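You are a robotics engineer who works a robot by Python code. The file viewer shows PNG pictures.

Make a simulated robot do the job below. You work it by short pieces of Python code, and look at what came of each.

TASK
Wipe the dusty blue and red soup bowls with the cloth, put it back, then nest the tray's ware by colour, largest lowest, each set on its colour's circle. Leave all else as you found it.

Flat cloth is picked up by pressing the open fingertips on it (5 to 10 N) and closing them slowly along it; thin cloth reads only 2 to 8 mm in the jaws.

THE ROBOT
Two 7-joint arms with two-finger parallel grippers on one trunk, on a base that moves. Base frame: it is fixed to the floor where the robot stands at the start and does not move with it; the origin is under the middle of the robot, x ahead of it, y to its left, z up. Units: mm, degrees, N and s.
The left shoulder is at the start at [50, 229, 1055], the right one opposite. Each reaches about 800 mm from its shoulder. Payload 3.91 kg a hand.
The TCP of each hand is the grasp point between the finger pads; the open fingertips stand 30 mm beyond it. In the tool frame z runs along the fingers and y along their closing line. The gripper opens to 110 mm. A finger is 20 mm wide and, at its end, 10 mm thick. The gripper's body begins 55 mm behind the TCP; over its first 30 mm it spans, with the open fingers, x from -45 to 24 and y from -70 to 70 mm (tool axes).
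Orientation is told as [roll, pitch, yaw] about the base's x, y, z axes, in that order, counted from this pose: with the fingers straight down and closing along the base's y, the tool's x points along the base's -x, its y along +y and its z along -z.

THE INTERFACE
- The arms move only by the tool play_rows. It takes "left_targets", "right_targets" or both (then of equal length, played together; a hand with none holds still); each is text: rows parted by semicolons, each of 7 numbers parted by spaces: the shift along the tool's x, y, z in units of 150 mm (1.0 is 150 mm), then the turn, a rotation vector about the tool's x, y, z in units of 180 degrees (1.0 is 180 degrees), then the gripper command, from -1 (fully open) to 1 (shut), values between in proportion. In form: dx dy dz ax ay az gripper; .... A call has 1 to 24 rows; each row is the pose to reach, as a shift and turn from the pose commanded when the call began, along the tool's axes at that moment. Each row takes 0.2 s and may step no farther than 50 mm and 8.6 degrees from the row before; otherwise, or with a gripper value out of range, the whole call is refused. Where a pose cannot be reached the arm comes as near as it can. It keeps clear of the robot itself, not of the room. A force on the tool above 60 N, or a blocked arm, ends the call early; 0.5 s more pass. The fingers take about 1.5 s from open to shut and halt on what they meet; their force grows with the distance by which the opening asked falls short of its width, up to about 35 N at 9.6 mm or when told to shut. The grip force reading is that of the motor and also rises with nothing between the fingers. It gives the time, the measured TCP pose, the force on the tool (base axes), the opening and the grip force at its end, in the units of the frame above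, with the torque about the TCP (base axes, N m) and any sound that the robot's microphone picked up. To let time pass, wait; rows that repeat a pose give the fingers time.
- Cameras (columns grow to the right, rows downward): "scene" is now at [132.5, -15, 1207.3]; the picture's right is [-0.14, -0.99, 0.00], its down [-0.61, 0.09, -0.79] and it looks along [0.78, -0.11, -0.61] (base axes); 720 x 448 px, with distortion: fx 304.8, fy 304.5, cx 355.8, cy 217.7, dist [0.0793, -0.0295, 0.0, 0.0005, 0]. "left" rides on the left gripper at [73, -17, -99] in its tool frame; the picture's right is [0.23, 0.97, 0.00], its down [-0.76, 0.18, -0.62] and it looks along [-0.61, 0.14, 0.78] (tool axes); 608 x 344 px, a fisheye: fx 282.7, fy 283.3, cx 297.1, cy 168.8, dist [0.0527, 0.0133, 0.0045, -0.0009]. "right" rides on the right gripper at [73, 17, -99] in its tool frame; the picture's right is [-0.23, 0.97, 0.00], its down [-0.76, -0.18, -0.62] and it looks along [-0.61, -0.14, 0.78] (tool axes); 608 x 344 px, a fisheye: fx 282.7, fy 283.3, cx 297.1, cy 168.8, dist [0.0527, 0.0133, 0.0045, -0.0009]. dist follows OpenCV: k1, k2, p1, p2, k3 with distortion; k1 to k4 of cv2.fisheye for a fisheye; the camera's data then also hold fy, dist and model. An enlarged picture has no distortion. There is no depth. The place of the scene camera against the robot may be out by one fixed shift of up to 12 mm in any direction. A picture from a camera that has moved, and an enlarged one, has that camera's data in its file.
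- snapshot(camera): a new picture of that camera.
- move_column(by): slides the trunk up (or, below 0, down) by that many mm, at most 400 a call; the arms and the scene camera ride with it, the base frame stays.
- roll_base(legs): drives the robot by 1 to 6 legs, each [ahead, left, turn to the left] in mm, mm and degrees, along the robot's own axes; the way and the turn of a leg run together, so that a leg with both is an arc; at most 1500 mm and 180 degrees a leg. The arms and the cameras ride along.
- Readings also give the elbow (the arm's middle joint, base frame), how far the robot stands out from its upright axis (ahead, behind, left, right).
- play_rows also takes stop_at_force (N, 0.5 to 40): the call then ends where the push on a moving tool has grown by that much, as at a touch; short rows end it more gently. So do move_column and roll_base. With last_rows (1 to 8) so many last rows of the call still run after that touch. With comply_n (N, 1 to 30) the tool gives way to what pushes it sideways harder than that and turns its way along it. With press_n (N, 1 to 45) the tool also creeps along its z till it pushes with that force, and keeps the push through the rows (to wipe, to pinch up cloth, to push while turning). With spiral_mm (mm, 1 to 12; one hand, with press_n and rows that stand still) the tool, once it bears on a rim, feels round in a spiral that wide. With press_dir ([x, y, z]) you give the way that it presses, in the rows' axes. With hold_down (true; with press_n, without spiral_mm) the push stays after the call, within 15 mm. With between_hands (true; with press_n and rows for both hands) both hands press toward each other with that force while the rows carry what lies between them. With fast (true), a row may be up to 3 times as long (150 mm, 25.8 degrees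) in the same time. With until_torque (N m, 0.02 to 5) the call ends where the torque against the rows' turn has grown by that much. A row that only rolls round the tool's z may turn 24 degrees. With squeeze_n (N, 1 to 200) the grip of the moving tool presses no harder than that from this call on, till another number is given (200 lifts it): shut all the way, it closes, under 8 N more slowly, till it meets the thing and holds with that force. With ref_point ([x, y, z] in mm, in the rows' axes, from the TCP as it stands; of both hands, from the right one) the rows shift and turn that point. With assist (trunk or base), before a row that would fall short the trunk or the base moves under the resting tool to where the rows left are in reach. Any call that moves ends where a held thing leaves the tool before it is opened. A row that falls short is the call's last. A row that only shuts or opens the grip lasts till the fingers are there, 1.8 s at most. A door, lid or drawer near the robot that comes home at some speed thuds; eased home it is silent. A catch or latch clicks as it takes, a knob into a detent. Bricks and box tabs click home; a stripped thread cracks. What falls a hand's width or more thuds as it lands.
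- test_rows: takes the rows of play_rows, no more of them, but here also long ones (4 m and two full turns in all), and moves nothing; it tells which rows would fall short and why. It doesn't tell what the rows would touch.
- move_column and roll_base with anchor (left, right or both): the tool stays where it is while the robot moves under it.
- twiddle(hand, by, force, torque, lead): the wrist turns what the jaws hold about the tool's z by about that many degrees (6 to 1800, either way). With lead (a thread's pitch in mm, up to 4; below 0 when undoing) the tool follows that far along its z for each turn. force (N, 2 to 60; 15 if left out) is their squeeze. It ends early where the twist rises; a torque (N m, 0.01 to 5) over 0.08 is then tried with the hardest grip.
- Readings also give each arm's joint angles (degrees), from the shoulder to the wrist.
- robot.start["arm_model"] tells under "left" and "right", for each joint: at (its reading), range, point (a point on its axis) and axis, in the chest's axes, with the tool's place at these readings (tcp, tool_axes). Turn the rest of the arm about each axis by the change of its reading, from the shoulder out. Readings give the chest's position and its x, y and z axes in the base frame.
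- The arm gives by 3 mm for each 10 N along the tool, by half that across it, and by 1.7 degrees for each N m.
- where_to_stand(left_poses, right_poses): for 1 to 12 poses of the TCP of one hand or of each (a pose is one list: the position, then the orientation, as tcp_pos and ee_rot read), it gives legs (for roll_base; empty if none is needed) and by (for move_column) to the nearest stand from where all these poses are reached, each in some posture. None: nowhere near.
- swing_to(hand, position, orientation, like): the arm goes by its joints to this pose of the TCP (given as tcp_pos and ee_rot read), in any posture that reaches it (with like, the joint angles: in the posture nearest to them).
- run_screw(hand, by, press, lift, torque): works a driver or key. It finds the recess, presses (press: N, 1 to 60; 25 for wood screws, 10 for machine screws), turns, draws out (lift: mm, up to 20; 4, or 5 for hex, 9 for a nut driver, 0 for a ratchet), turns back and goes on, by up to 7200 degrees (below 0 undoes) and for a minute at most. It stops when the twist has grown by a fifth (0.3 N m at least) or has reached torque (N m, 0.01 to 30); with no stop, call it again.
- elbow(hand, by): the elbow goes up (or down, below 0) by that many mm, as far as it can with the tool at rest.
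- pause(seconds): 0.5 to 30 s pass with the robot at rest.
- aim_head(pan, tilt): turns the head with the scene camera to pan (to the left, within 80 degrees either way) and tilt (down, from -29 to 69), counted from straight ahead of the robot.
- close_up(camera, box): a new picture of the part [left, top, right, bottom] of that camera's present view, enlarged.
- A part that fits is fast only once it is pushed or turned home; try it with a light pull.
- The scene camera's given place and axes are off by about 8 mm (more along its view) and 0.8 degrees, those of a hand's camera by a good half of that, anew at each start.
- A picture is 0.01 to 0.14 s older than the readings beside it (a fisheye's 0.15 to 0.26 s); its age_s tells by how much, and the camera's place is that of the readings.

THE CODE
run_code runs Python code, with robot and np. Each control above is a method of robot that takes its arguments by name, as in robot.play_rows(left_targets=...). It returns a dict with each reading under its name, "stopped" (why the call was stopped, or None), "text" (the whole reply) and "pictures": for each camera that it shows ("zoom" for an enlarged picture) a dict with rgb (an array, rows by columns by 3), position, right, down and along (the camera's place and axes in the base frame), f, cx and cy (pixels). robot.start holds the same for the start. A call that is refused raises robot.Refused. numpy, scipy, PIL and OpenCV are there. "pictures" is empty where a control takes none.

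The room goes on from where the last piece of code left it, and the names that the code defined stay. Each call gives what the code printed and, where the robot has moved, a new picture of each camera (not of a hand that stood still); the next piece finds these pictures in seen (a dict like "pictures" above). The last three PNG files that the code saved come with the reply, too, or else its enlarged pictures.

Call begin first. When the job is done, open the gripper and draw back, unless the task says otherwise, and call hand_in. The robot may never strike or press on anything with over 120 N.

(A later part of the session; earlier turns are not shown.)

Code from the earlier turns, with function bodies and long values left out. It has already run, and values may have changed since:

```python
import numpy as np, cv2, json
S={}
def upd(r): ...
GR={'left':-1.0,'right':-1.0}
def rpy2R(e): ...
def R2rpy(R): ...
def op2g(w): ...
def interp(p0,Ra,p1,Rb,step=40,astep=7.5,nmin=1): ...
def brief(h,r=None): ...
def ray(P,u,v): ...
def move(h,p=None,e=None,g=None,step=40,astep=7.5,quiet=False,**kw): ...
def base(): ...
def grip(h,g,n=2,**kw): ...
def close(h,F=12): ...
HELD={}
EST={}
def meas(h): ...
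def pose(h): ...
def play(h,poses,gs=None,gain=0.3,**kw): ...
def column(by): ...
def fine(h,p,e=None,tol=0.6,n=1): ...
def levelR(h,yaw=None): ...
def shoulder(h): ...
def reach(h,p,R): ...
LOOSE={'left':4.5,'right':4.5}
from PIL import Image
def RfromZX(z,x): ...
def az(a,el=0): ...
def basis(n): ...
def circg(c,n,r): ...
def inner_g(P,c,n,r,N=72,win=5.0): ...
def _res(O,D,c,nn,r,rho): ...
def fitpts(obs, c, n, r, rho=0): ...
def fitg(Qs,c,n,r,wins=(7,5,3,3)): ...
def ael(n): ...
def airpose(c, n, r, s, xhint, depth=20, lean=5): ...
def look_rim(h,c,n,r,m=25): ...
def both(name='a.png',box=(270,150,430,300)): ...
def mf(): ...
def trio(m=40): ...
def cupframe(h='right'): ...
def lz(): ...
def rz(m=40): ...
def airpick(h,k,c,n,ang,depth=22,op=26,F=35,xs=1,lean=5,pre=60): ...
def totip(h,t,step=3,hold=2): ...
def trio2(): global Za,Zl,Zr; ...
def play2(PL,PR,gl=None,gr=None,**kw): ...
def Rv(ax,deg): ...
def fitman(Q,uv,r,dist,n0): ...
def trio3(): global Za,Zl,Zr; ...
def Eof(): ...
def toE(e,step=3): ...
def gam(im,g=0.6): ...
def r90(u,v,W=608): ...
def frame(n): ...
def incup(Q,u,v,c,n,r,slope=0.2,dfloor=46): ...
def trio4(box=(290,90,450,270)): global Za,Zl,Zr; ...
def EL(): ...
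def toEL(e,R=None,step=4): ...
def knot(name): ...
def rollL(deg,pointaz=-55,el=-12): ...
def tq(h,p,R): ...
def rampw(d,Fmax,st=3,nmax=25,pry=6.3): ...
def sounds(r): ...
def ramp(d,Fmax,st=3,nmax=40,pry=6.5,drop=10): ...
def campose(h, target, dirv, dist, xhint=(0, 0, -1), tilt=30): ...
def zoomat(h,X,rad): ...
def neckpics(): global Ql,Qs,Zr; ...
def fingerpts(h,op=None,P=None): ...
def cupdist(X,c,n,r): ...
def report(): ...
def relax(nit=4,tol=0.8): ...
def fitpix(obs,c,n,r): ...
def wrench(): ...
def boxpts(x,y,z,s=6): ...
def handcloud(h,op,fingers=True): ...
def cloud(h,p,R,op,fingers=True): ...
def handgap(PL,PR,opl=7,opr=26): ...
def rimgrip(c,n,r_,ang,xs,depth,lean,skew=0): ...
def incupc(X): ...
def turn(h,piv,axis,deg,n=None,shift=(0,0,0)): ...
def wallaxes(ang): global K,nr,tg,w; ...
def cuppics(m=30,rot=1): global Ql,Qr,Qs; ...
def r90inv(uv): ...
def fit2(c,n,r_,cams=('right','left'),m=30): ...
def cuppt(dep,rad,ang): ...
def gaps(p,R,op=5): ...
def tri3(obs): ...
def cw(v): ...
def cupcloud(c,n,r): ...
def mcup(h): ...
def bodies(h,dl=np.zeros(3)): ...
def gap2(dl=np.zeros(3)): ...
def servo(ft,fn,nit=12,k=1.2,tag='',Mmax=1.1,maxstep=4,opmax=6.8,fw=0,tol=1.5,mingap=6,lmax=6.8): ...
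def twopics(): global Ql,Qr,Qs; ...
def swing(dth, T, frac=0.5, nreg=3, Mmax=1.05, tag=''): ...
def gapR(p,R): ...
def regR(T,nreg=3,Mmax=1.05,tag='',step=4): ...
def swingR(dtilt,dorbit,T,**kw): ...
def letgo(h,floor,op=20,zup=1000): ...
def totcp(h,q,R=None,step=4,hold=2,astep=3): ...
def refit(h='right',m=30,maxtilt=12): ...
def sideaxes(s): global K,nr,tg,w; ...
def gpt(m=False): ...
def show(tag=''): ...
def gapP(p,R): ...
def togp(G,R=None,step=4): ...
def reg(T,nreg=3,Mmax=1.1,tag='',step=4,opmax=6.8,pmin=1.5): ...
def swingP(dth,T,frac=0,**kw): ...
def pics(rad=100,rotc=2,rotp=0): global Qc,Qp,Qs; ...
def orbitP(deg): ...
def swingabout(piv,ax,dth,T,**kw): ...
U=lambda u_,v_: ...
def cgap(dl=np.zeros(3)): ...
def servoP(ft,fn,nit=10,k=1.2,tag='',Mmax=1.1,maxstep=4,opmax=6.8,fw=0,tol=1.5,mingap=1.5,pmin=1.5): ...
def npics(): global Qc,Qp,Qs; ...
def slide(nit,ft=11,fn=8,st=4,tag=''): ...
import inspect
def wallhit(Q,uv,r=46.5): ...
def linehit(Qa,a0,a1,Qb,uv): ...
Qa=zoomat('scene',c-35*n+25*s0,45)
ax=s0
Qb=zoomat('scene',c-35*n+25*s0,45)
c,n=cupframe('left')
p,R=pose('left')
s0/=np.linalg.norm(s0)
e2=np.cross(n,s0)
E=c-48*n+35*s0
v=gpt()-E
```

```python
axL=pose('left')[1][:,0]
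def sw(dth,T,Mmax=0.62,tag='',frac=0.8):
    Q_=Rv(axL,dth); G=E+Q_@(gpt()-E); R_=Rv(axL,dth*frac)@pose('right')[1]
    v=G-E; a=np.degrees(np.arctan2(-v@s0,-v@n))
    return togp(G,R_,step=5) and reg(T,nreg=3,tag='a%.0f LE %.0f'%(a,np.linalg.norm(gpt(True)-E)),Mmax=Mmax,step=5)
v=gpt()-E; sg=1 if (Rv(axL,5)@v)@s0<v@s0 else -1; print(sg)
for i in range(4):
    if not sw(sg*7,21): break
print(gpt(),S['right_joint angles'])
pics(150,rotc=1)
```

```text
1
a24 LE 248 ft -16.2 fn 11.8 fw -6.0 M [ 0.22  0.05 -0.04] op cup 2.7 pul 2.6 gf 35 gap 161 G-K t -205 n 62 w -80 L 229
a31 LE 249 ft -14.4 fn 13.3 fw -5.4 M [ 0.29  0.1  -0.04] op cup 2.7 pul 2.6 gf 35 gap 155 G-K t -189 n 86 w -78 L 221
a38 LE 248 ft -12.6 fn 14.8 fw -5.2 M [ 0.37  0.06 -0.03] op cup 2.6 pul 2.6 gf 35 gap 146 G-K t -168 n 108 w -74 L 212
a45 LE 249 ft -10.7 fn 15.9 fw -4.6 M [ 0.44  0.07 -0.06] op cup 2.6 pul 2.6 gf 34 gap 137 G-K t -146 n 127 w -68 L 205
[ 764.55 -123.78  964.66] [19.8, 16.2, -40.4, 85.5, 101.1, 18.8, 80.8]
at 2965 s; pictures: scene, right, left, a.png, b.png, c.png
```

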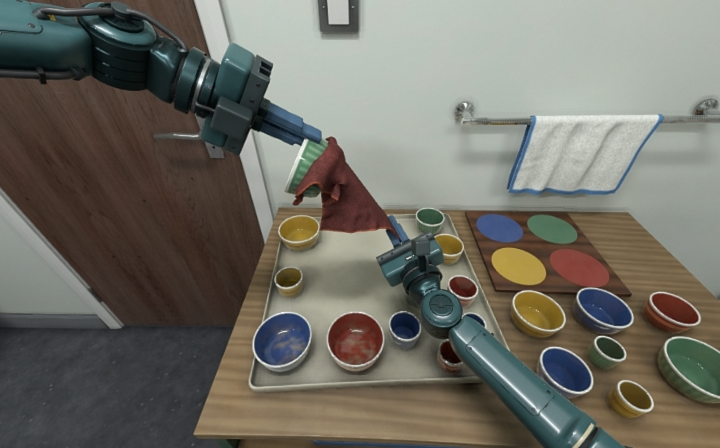

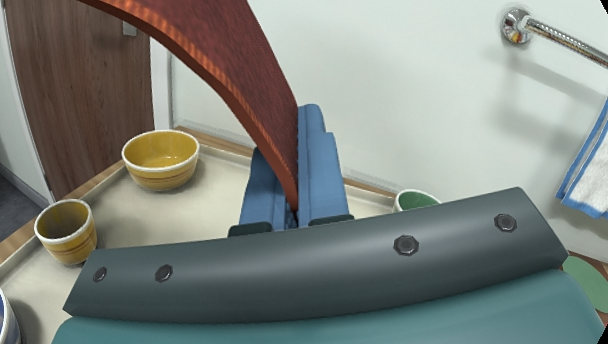

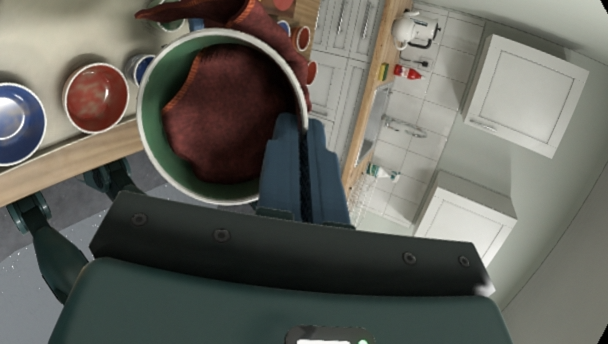

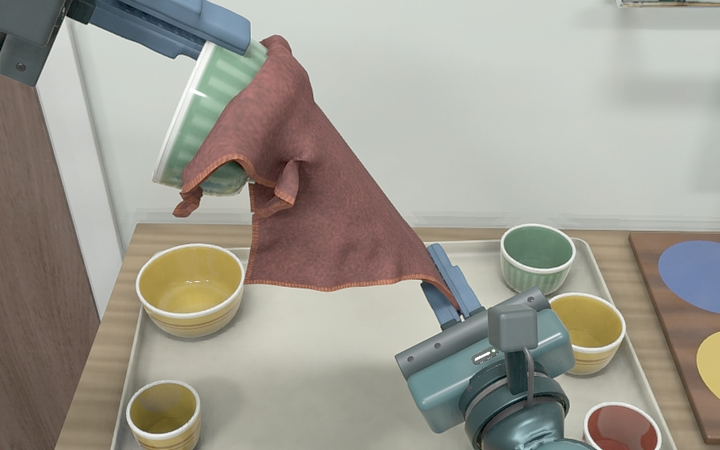

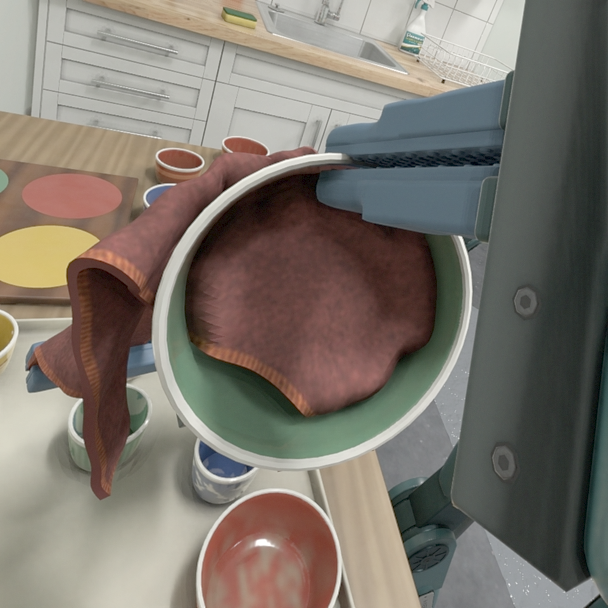

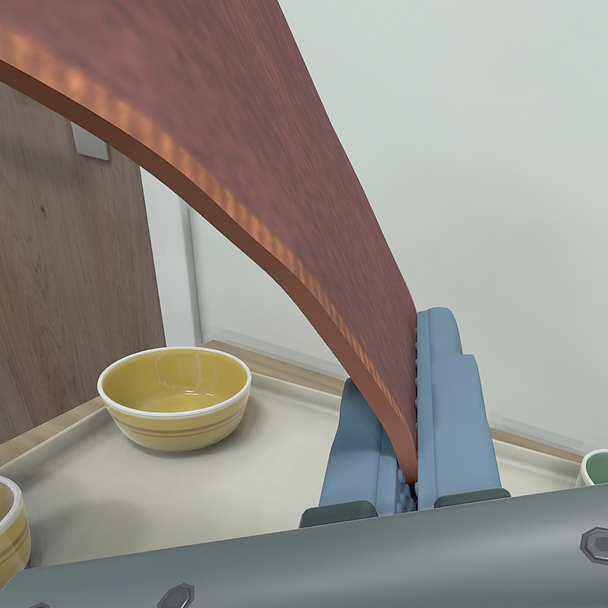

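```python
for i in range(3):
    if not sw(7,21,Mmax=0.68): break
reg(21,nreg=3,tag='hold',Mmax=0.68,step=5)
print(gpt(),S['right_joint angles'])
pics(150,rotc=1)
```

```text
a52 LE 249 ft -8.6 fn 16.8 fw -3.8 M [ 0.53  0.1  -0.02] op cup 2.7 pul 2.6 gf 35 gap 128 G-K t -121 n 143 w -62 L 197
a52 LE 249 ft -9.0 fn 18.2 fw -4.5 M [ 0.55  0.08 -0.07] op cup 2.7 pul 2.6 gf 35 gap 130 G-K t -123 n 144 w -63 L 200
a59 LE 251 ft -6.6 fn 18.9 fw -4.2 M [ 0.62  0.07 -0.05] op cup 2.7 pul 2.6 gf 35 gap 118 G-K t -94 n 158 w -58 L 192
a66 LE 251 ft -4.2 fn 18.4 fw -3.2 M [ 0.67  0.07 -0.08] op cup 3.2 pul 2.6 gf 35 gap 110 G-K t -67 n 166 w -51 L 187
a66 LE 251 ft -4.6 fn 19.7 fw -3.2 M [ 0.68  0.05 -0.06] op cup 3.2 pul 2.6 gf 35 gap 112 G-K t -69 n 168 w -52 L 189
limit
hold ft -4.6 fn 19.6 fw -3.1 M [ 0.69  0.08 -0.07] op cup 3.2 pul 2.6 gf 35 gap 112 G-K t -69 n 168 w -52 L 189
limit
[761.7  -34.55 935.44] [25.2, 5.1, -51.0, 68.7, 79.1, 30.6, 117.7]
at 2978 s; pictures: scene, right, left, a.png, b.png, c.png
```

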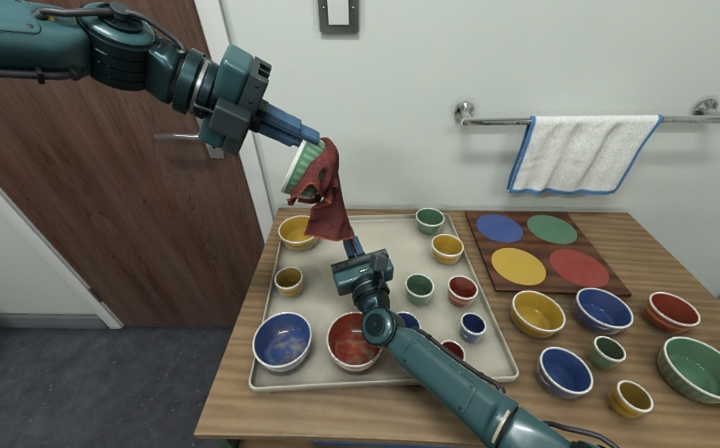

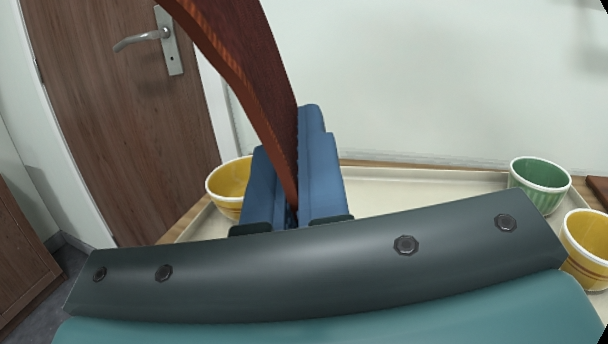

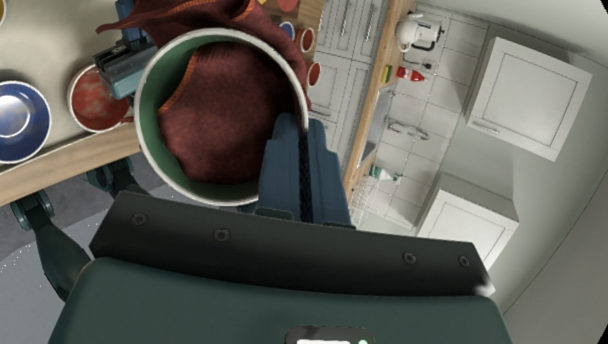

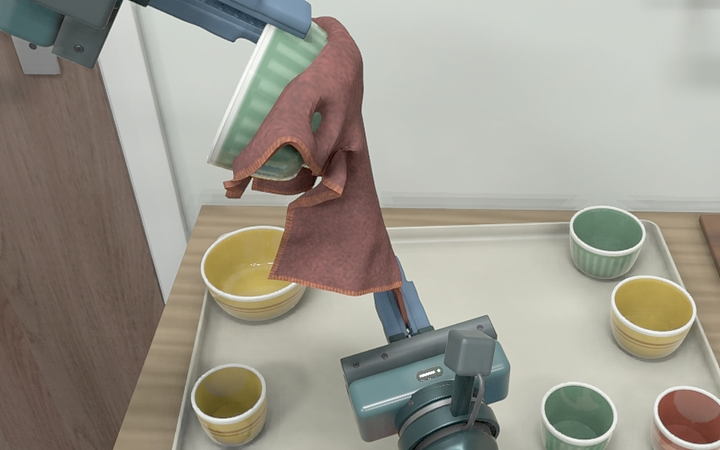

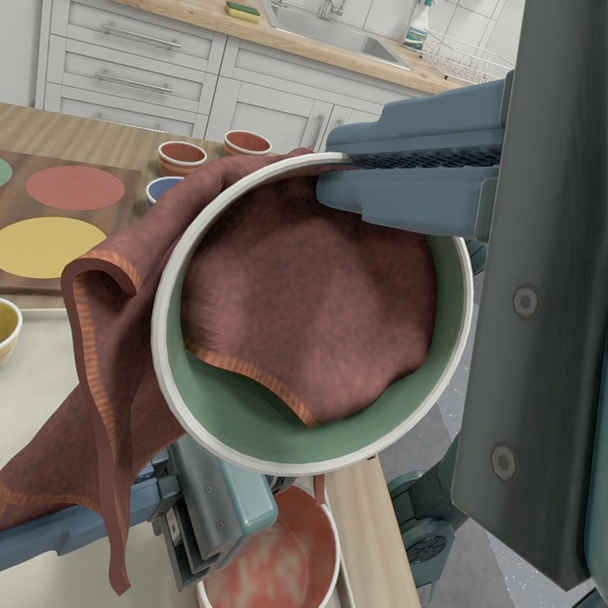

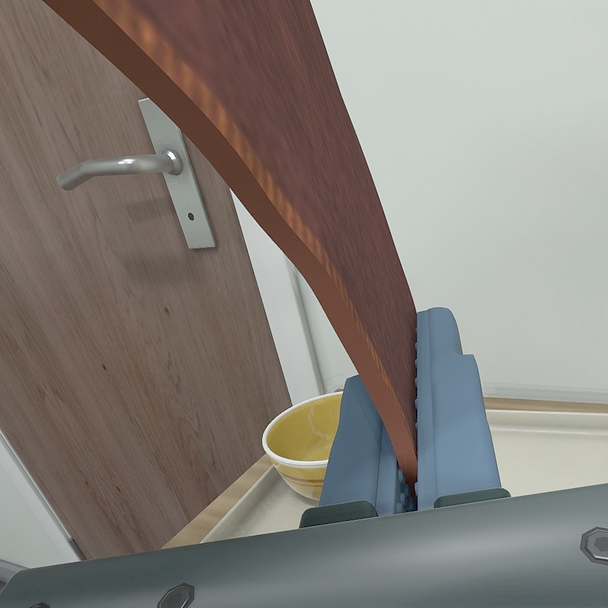

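```python
togp(gpt()+(E-gpt())/np.linalg.norm(E-gpt())*45,step=4); show('slack')
LOOSE['left']=7; LOOSE['right']=4.5
for h in ['left','right']: EST[h]=meas(h)
grip('right',op2g(50),n=3)
p,R=pose('right'); r=move('right',p-R[:,2]*110+[0,-30,0],R,step=15)
r=move('right',[560,-230,1000],RfromZX(az(40,-10),[0,0,1]))
refit('left',maxtilt=25)
```

```text
slack ft -1.0 fn 4.0 fw -0.4 M [ 0.13  0.03 -0.  ] op cup 2.9 pul 2.6 gf 35 gap 90 G-K t -60 n 135 w -43 L 154
right p=[639.2, -96.9, 949.8] rot=[148.1, 80.3, -14.1] F=[0.2, -0.2, 0.0] open=49.6 gf=0.1
right p=[558.5, -230.7, 1000.2] rot=[-2.4, 80.0, -142.1] F=[1.3, -0.5, -0.3] open=49.6 gf=0.0
refit left shift 0.1 tilt 0.2 61 0.10
at 2987 s; pictures: scene, right, left, 3583_zoom.png
```

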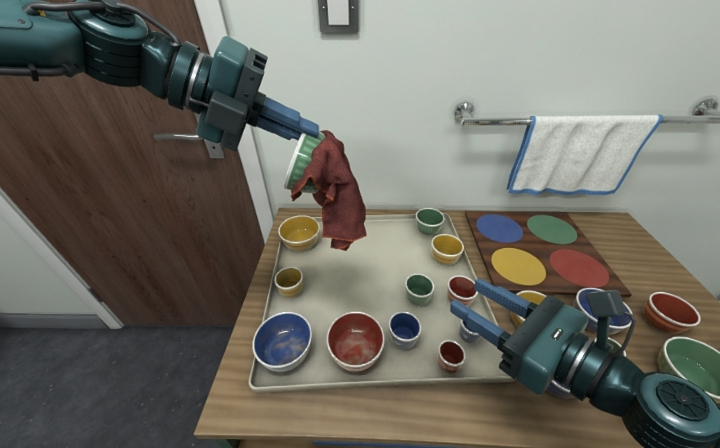

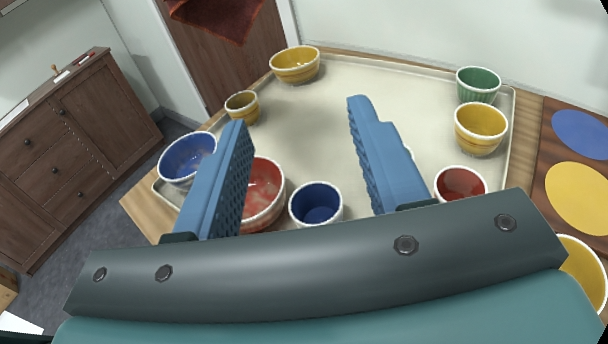

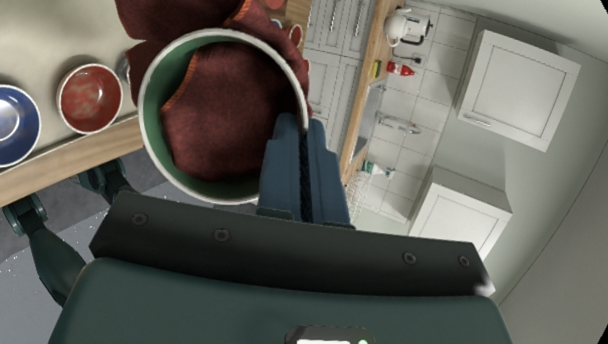

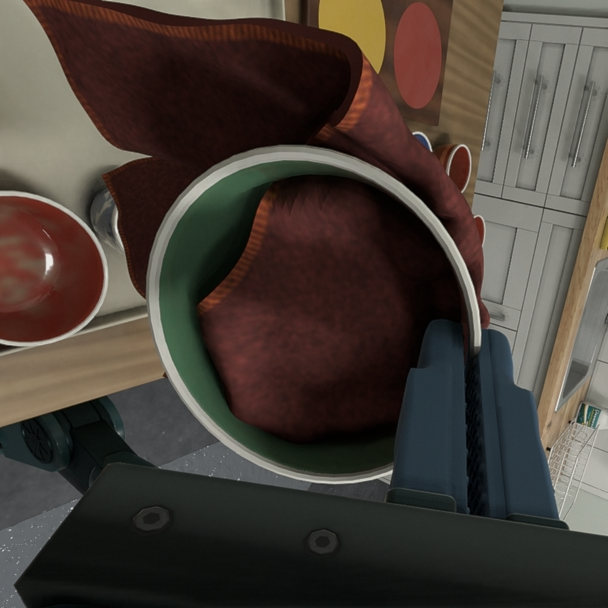

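```python
H=HELD['left']; H['R']=pose('left')[1]; H.pop('ns',None); H.pop('cs',None)
R1=levelR('left'); print(R2rpy(R1), R1)
r=move('right',[520,-330,1020],RfromZX(az(20,-20),[0,0,1]))
t=np.array([720,-10,1090.])-R1@H['c']; print(t,reach('left',t,R1))
r=move('left',t,R1,step=15,astep=4); print(S['left_joint angles'])
c,n=cupframe('left'); print(c,n)
Qs=zoomat('scene',c-[0,0,90],150); Image.fromarray(gam(Qs['rgb'])).save('a.png')
```

```text
[ -9.48  11.88 171.39] [[ 0.97 -0.11  0.23]
 [-0.15 -0.98  0.13]
 [ 0.21 -0.16 -0.97]]
right p=[520.4, -329.2, 1017.7] rot=[0.1, 70.0, -159.7] F=[1.0, 0.7, -0.3] open=49.6 gf=0.1
[ 710.83  -53.22 1097.12] 520.6270607871178
left p=[712.5, -53.9, 1099.4] rot=[-9.4, 11.8, 171.1] F=[0.7, -0.7, -1.3] open=2.6 gf=34.7
[122.1, -5.1, -133.2, 70.7, -56.2, 64.7, 50.4]
[ 720.57  -10.22 1090.66] [0. 0. 1.]
at 2993 s; pictures: scene, right, left, a.png
```

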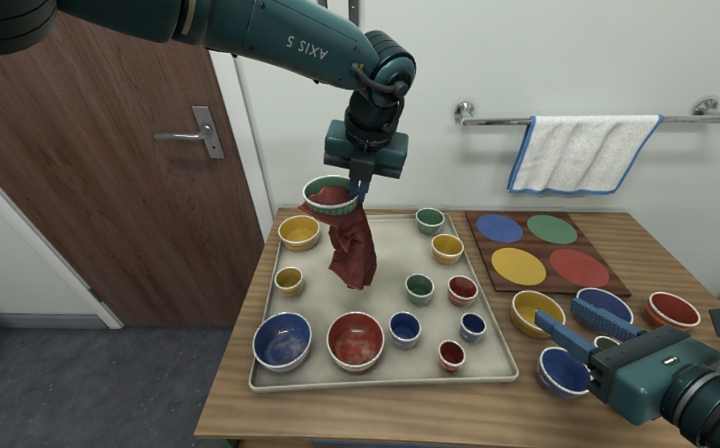

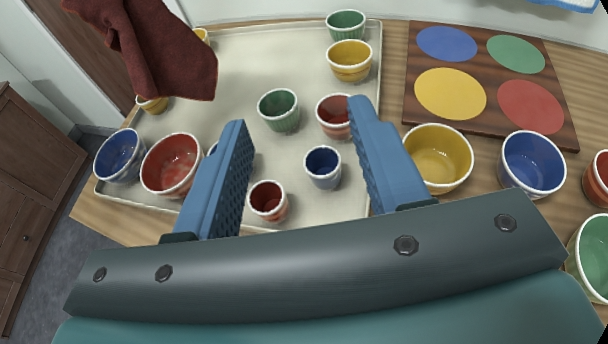

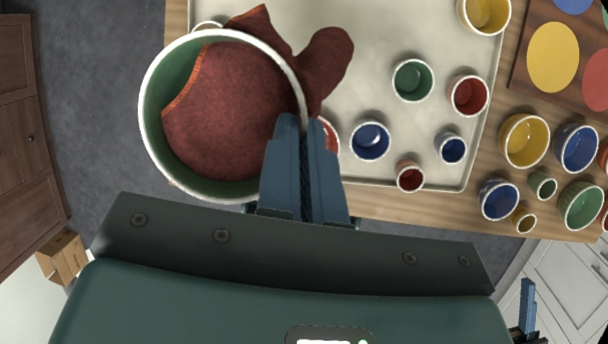

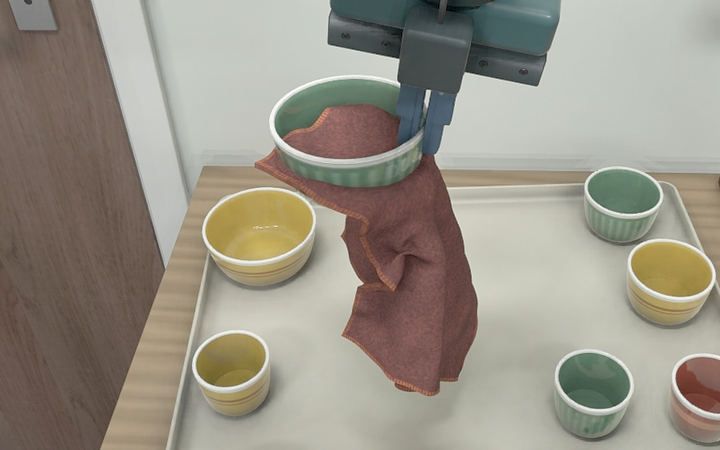

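```python
r=upd(robot.move_column(by=-100,anchor='both')); EST.clear(); print(shoulder('left'),pose('left')[0],pose('right')[0])
H=HELD['left']
def cupto(cpos,R,**kw): return move('left',np.array(cpos,float)-R@H['c'],R,**kw)
Rp=Rv([0.4,0.92,0],-28)@R1
for cp,R_ in [([850,-50,1010],Rp),([850,-50,930],Rp),([800,-35,870],Rv([0.4,0.92,0],-14)@R1),([755,-20,838],R1)]:
    print(reach('left',np.array(cp)-R_@H['c'],R_))
print(Rp[:,2])
```

```text
[ 218.3   176.12 1227.  ] [ 711.8  -53.5 1100.9] [ 522.  -330.3 1018.3]
566.3722668313242
580.100834759355
581.2182494402904
586.7726695887678
[ 0.62 -0.04 -0.78]
at 2994 s; pictures: scene
```

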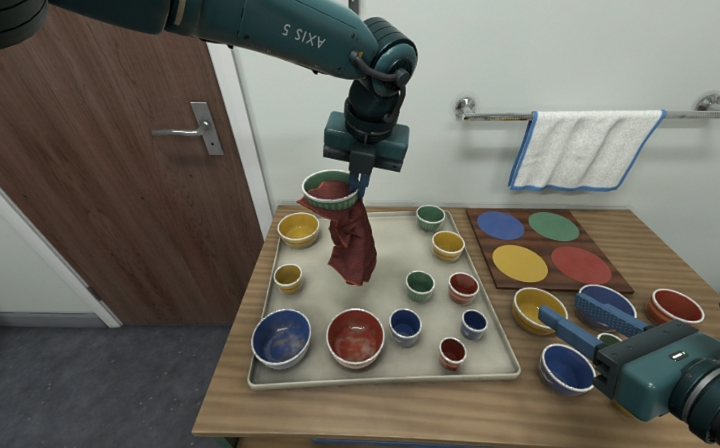

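```python
print([l for l in r['text'].split('\n') if 'stop' in l.lower() or 'short' in l.lower()][:3])
r=upd(robot.elbow(hand='left',by=-150)); EST.clear(); print(S['left_joint angles'])
r=column(-60); print(shoulder('left'),pose('left')[0],pose('right')[0])
for cp,R_ in [([850,-50,1010],Rp),([855,-55,935],Rp),([805,-38,875],Rv([0.4,0.92,0],-14)@R1),([755,-22,840],R1)]:
    r=cupto(cp,R_,step=10,astep=3)
    if r['err']>6 or r['stopped']: break
print(S['left_joint angles'])
c,n=cupframe('left'); Qs=zoomat('scene',c+[40,0,-20],130); Image.fromarray(gam(Qs['rgb'])).save('a.png')
```

```text
['stops so far: 1']
[90.3, 5.2, -80.2, 70.6, -108.2, 100.3, 54.8]
[ 217.5   176.32 1168.8 ] [ 711.1  -52.6 1040.6] [ 521.1 -330.7  958.8]
left p=[838.2, -93.7, 1019.4] rot=[-0.6, 38.6, 175.2] F=[0.5, 0.7, -0.8] open=2.5 gf=34.7
left p=[842.3, -95.1, 943.2] rot=[-0.6, 38.6, 175.2] F=[-0.9, 0.5, -1.4] open=2.5 gf=34.9
left p=[793.4, -79.4, 883.1] rot=[-5.5, 25.7, 172.6] F=[0.5, -0.6, -1.8] open=2.5 gf=34.9
left p=[746.3, -66.1, 847.7] rot=[-9.6, 11.7, 171.3] F=[0.1, 0.2, -1.1] open=2.5 gf=35.1
[74.0, -3.8, -89.3, 48.7, -118.5, 79.8, 48.4]
at 3007 s; pictures: scene, right, left, a.png
```

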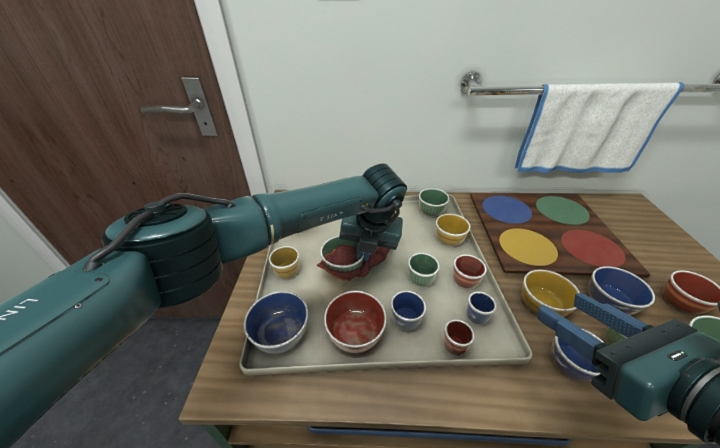

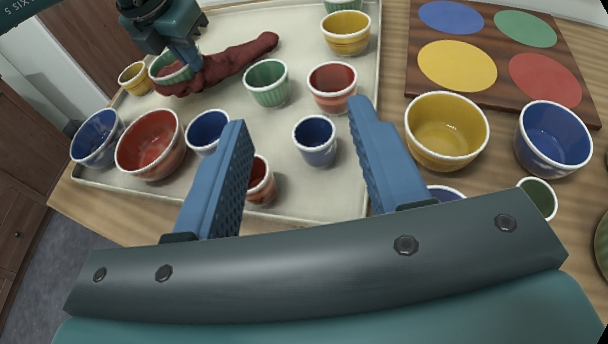

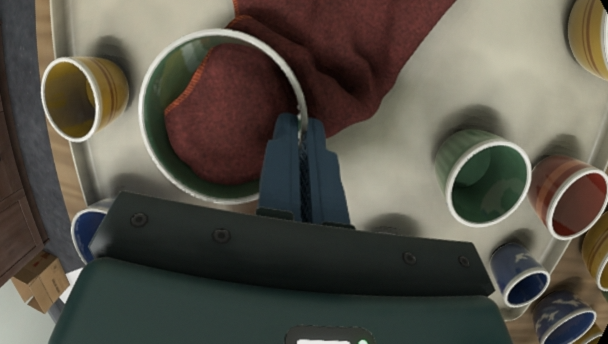

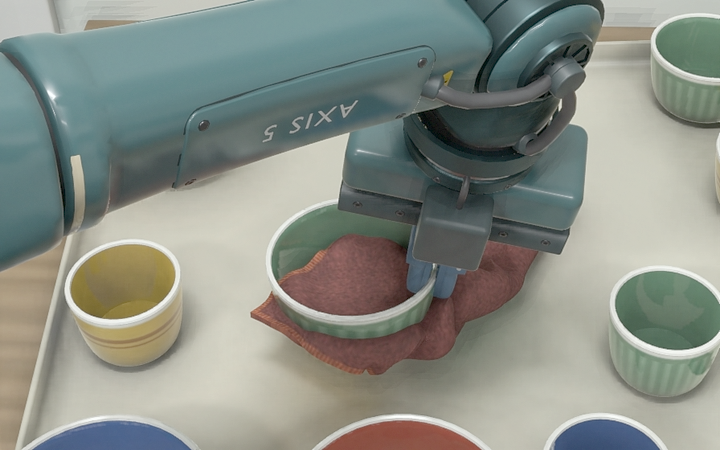

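```python
p,R=pose('left'); r=play('left',interp(p,R,p-[0,0,27],R,step=2.5),stop_at_force=2.5); brief('left',r); print(cupframe('left'))
b=mf()[0]; print(b)
```

```text
left p=[746.0, -66.2, 836.7] rot=[-9.6, 11.7, 171.3] F=[0.3, 0.5, -0.2] open=2.5 gf=34.7 STOPPED: stopped in row 7 (left hand): the force on the tool changed by as much as was asked; the commanded pose now lies on the row's line, as far along as the tool got
(array([755.2 , -22.97, 829.66]), array([ 0., -0.,  1.]))
[-0.17 -0.02  0.16]
at 3010 s; pictures: scene, left
```

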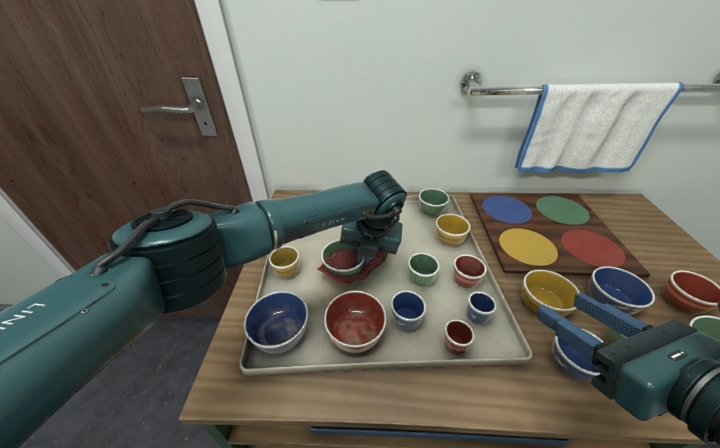

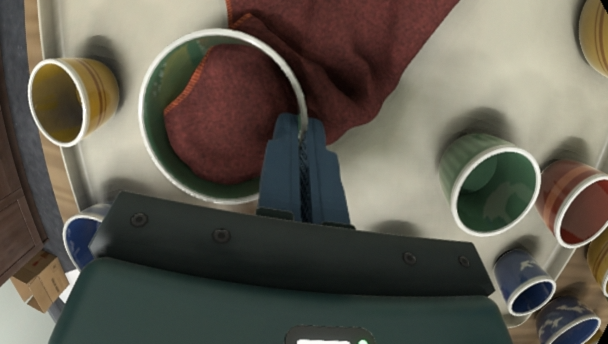

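```python
for i in range(5):
    p,R=pose('left'); play('left',[(p-[0,0,2.2],R)]*2,gain=0); b=mf()[0]; pm,Rm=meas('left'); print((pm+Rm@H['c'])[2],b,S['left_torque'])
    if b[2]>3: break
c,n=cupframe('left'); Qs=zoomat('scene',c+[10,0,-25],80); Image.fromarray(gam(Qs['rgb'])).save('a.png')
Qr=zoomat('right',c+[10,0,-25],90); Image.fromarray(gam(Qr['rgb'])).save('b.png')
```

```text
828.2947674353143 [-0.65  0.09  3.05] [0.07, -0.04, 0.02]
at 3012 s; pictures: scene, a.png, b.png
```

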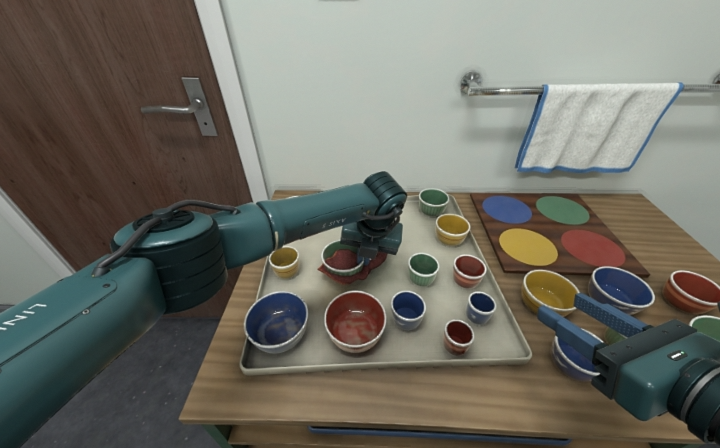

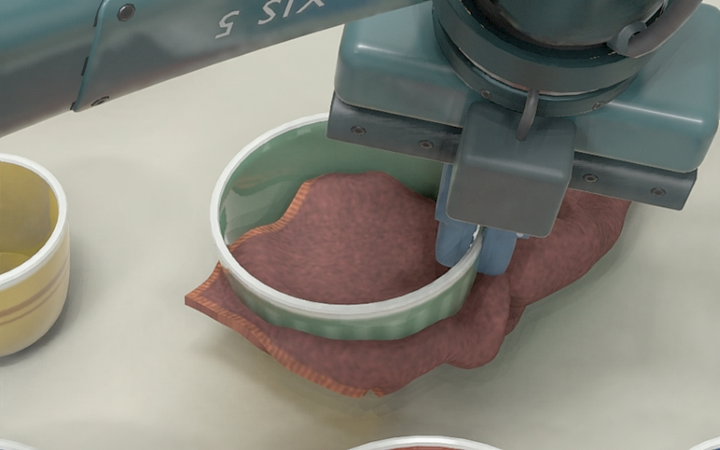

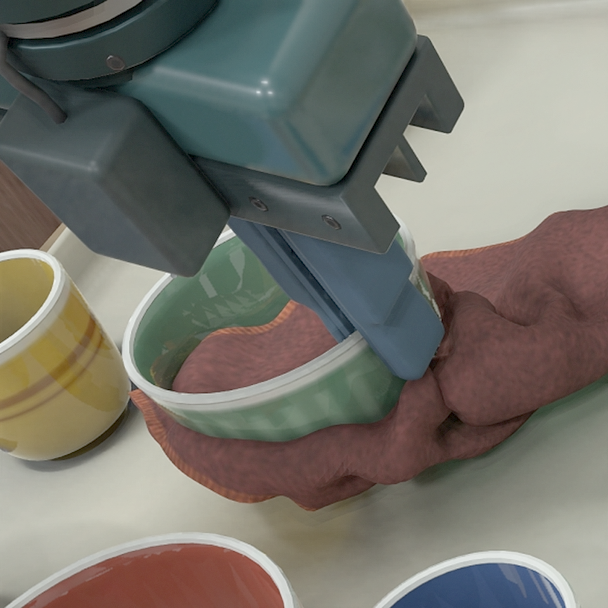

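```python
p,R=pose('left'); play('left',[(p+[0,0,1.2],R)]*2,gain=0)
c,n=cupframe('left')
p,R=pose('left'); gs=list(np.linspace(1,op2g(22),8)); play('left',[(p,R)]*8,gs,gain=0); GR['left']=op2g(22)
p,R=pose('left'); move('left',p-R[:,2]*45,step=6,quiet=True); HELD['left']=None
p,R=pose('left'); r=move('left',[745,-10,900],rpy2R([0,0,175]),step=12)
c1,n1=fit2(c,n,46.5,['left','scene'])[:2] if False else (c,n)
Q=look_rim('left',c,n,46.5,m=35); Image.fromarray(gam(Q['rgb'])).save('a.png'); print(fitg([Q],c-[0,0,4],n,46.5))
```

```text
left p=[745.2, -9.9, 900.0] rot=[0.1, 0.2, 175.3] F=[0.2, 0.5, -1.0] open=21.5 gf=0.0
(array([750.79, -16.87, 823.47]), array([-0.09,  0.13,  0.99]), 63, 0.02759072238082183)
at 3018 s; pictures: scene, left, a.png
```

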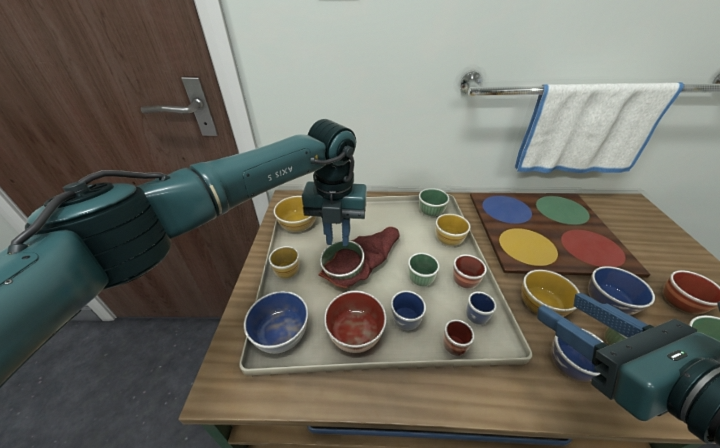

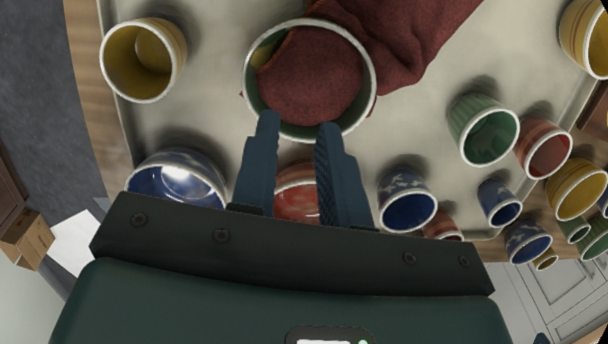

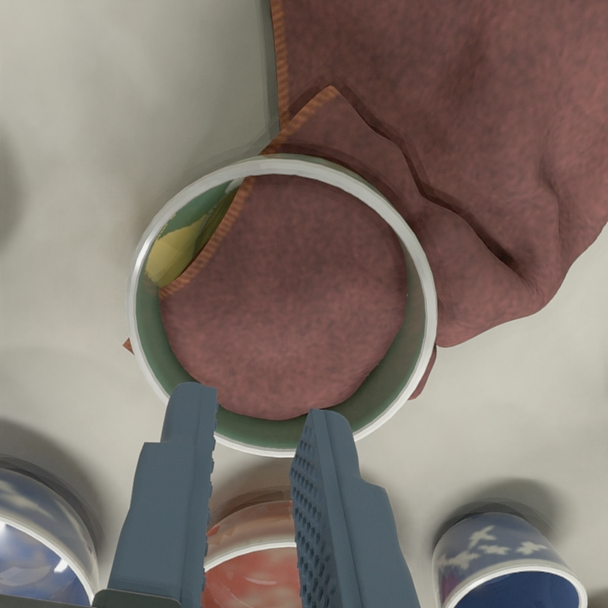

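```python
c,n=np.array([750.79,-16.87,823.47]),np.array([-0.09,0.13,0.99]); n/=np.linalg.norm(n)
c,n,_=fit2(c,n,46.5,('left','scene'))
def wallhit(Q,uv,c,n,r=46.5):
    o,d=ray(Q,*uv); ts=np.arange(50,600,0.25); P=o+ts[:,None]*d; v=P-c; dep=-(v@n); rad=np.linalg.norm(v+dep[:,None]*n,axis=1)
    prof=r+np.interp(dep,[0,15,30,40,46,53],[-2,-3.3,-5.8,-9,-13,-25])
    ins=(dep>0)&(dep<52)&(rad<prof); i=np.where(ins)[0][-1]; u=v[i]+dep[i]*n; return round(dep[i]),round(np.degrees(np.arctan2(u[1],u[0]))),round(rad[i])
for uv in [(248,180),(161,292),(175,360),(240,410),(330,408),(395,350),(405,270),(360,195),(300,177)]: print(uv,wallhit(Q,uv,c,n))
def planehit(Q,uv,c,n,dep):
    o,d=ray(Q,*uv); P=o+d*((c-dep*n-o)@n)/(d@n); u=P-c+dep*n; return np.linalg.norm(u).round(1),np.degrees(np.arctan2(u[1],u[0])).round()
for uv in [(215,235),(190,272),(123,345)]: print(uv,planehit(Q,uv,c,n,25))
Image.fromarray(gam(_[1]['rgb'])).save('a.png')
```

```text
fit [749.72 -16.78 822.36] [129.5  80.6] 132 0.18
(248, 180) (44, 33, 34)
(161, 292) (23, 96, 42)
(175, 360) (17, 127, 43)
(240, 410) (17, 169, 43)
(330, 408) (19, -145, 42)
(395, 350) (22, -102, 42)
(405, 270) (30, -68, 41)
(360, 195) (41, -29, 37)
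(300, 177) (46, 4, 32)
(215, 235) (np.float64(30.2), np.float64(56.0))
(190, 272) (np.float64(32.5), np.float64(84.0))
(123, 345) (np.float64(62.7), np.float64(118.0))
at 3018 s; pictures: a.png
```

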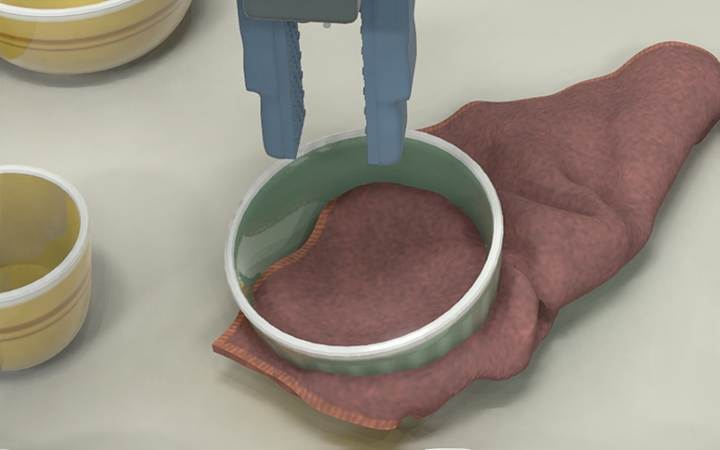

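```python
print(base())
move('left',[700,10,960],quiet=True); move('right',[480,-330,1000],quiet=True)
r=upd(robot.roll_base(legs=[[0,0,-20]])); EST.clear(); print(base(),shoulder('left'),shoulder('right'),pose('left')[0],pose('right')[0])
def skewpose(c,n,r_,s,xh,depth,lean,skew):
    t,R=airpose(c,n,r_,s,xh,depth=depth,lean=lean)
    piv=t+R[:,2]*(30-depth/2); Q_=Rv(R[:,1],skew); return piv+Q_@(t-piv),Q_@R
t,R=skewpose(c,n,46.5,az(62),az(-28),26,6,-20); print(t,R[:,2],R[:,0],reach('left',t,R))
```

```text
[167.  -53.1  -0.2]
right p=[521.0, -330.8, 957.7] rot=[0.4, 70.0, -159.5] F=[0.3, -0.3, -0.5] open=49.6 gf=0.0
  !! SHORT by 58.9 mm 0.0 deg ['right hand out of reach, approached as far as the arm can: row 1 (row 1: joint 4 at its end (1 is at the shoulder); short by 28.0 mm and 0.0 degrees)', "right joints allow a turn about the tool's z of: [40.0, -330.0]"]
[163.  -53.8 -20.2] [ 292.5   144.65 1168.8 ] [ 134.35 -285.18 1168.8 ] [ 689.1 -178.4  958.6] [ 404.1 -435.3  957.4]
[776.67  21.68 823.28] [-0.25 -0.05 -0.97] [ 0.84 -0.51 -0.19] 567.0248403669552
at 3021 s; pictures: scene, right, left
```

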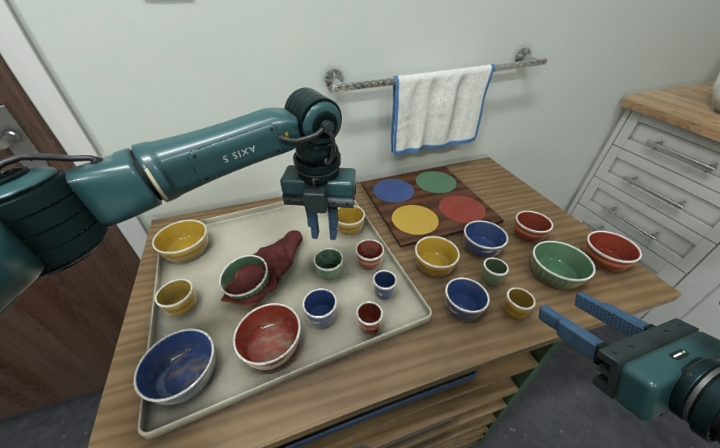

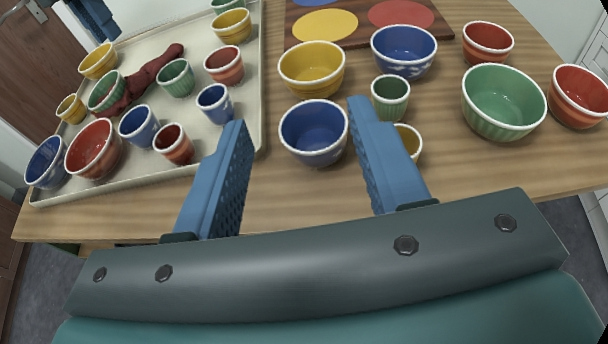

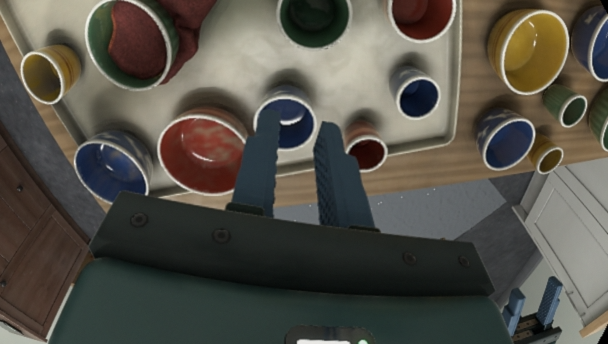

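```python
r=move('left',t-R[:,2]*110,R,g=op2g(20),step=25); r=move('left',t-R[:,2]*60,R,step=15); upd(robot.pause(seconds=0.5))
Q=look_rim('left',c,n,46.5); c1,n1,N,e=fitg([Q],c,n,46.5); print(c1,ael(n1),N,e)
if N>30 and e<0.15 and np.linalg.norm(c1-c)<8 and n1@n>0.99: c,n=c1,n1
t,R=skewpose(c,n,46.5,az(62),az(-28),26,6,-20)
r=move('left',t-R[:,2]*38,R,step=10); fine('left',t-R[:,2]*38,R); upd(robot.pause(seconds=0.5))
Q=look_rim('left',c,n,46.5); c1,n1,N,e=fitg([Q],c,n,46.5); print(c1,ael(n1),N,e)
if N>30 and e<0.15 and np.linalg.norm(c1-c)<5 and n1@n>0.99: c,n=c1,n1
t,R=skewpose(c,n,46.5,az(62),az(-28),26,6,-20)
p,Rn=pose('left'); r=play('left',interp(p,Rn,t,R,step=4),stop_at_force=4); brief('left',r)
Q=look_rim('left',c,n,46.5); Image.fromarray(gam(Q['rgb'])).save('a.png')
Qs=zoomat('scene',c,75); Image.fromarray(gam(Qs['rgb'])).save('b.png'); print(S['left_joint angles'])
```

```text
left p=[803.3, 27.4, 928.6] rot=[9.8, -11.1, 148.8] F=[-0.6, -0.8, 0.4] open=19.9 gf=0.0
left p=[792.9, 24.2, 880.2] rot=[9.6, -11.0, 148.7] F=[0.1, -0.1, -0.1] open=19.9 gf=0.0
[751.61 -16.5  823.97] [123.3  81.4] 65 0.04921557419732281
left p=[789.8, 23.9, 860.2] rot=[10.5, -12.1, 148.2] F=[-0.3, 0.5, 0.5] open=19.9 gf=0.0
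[752.   -16.67 823.12] [123.4  81.4] 63 0.04789531275145631
left p=[779.3, 22.6, 822.5] rot=[10.3, -12.1, 148.2] F=[1.2, 0.1, 0.1] open=19.9 gf=0.1
[68.1, 31.0, -76.7, 47.9, -93.7, 90.0, 4.8]
at 3029 s; pictures: scene, left, a.png, b.png
```

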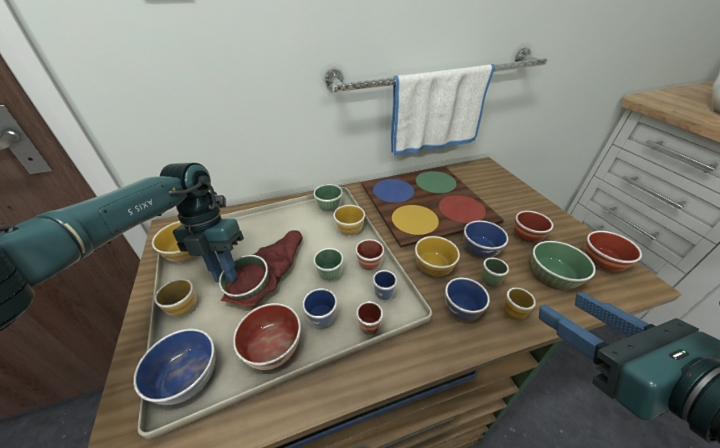

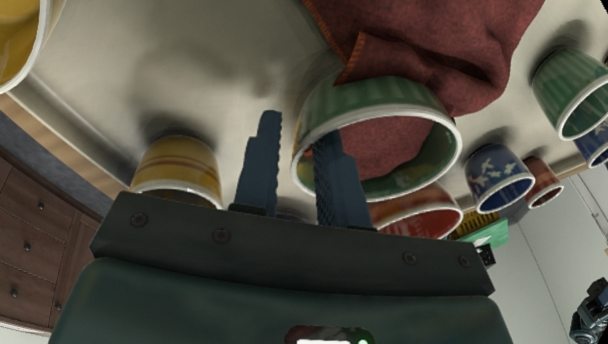

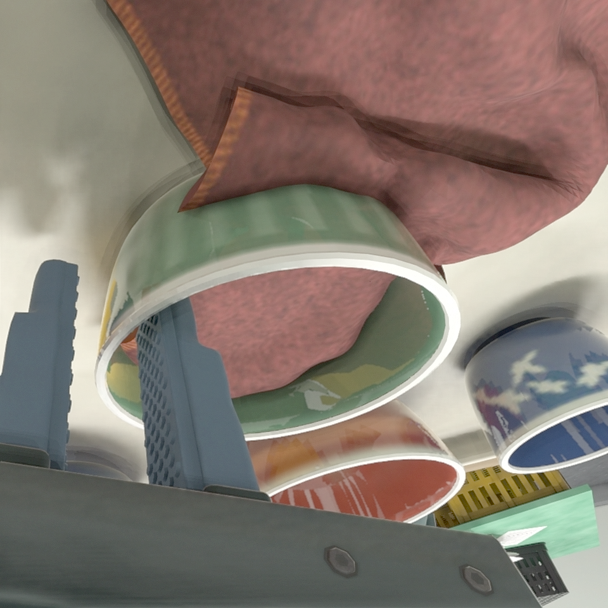

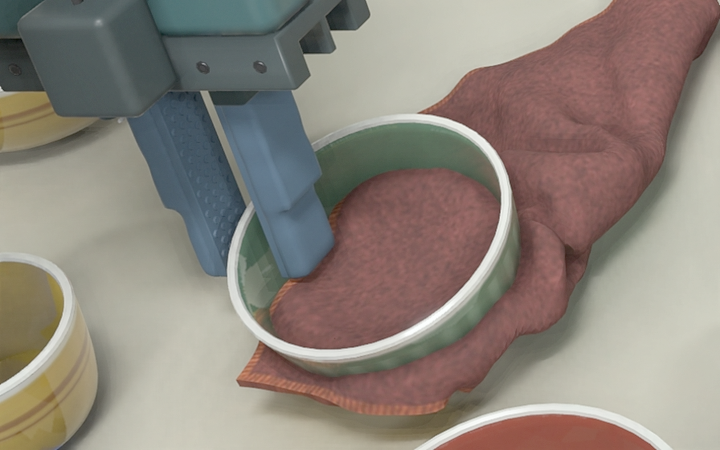

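```python
p,R=pose('left'); gs=list(np.linspace(op2g(20),op2g(6),5)); play('left',[(p,R)]*5,gs,gain=0); close('left',200)
p,R=pose('left'); HELD['left']={'k':'G2','c':R.T@(c-p),'n':R.T@n,'p':p,'R':R}
r=move('left',p+[10,-10,30],R,step=6); r=move('left',p+[50,-40,140],R,step=15); r=move('left',p+[20,-40,230],R,step=15)
refit('left',maxtilt=12); c,n=cupframe('left'); print(c,ael(n)); H=HELD['left']; print('depth',-((pose('left')[0]+30*R[:,2]-c)@n))
Qs=zoomat('scene',c-[0,0,60],130); Image.fromarray(gam(Qs['rgb'])).save('b.png'); print(S['left_joint angles'])
```

```text
left p=[779.8, 21.6, 824.8] rot=[10.9, -12.0, 148.1] F=[-0.7, 0.2, 2.8] open=4.2 gf=34.7
left p=[789.7, 12.8, 852.6] rot=[10.3, -12.1, 148.3] F=[0.6, 0.5, -1.6] open=4.2 gf=35.3
left p=[827.3, -19.1, 963.7] rot=[10.3, -12.1, 148.3] F=[-0.7, 0.1, -2.3] open=4.2 gf=34.8
left p=[800.1, -20.0, 1054.5] rot=[10.3, -12.0, 148.3] F=[0.4, -1.1, -1.4] open=4.2 gf=34.7
refit left shift 2.9 tilt 4.5 42 0.15
[ 772.23  -57.23 1053.32] [123.7  81.4]
depth 24.904121711863777
[92.1, 24.8, -76.7, 41.9, -87.2, 111.5, 9.6]
at 3037 s; pictures: scene, left, b.png
```

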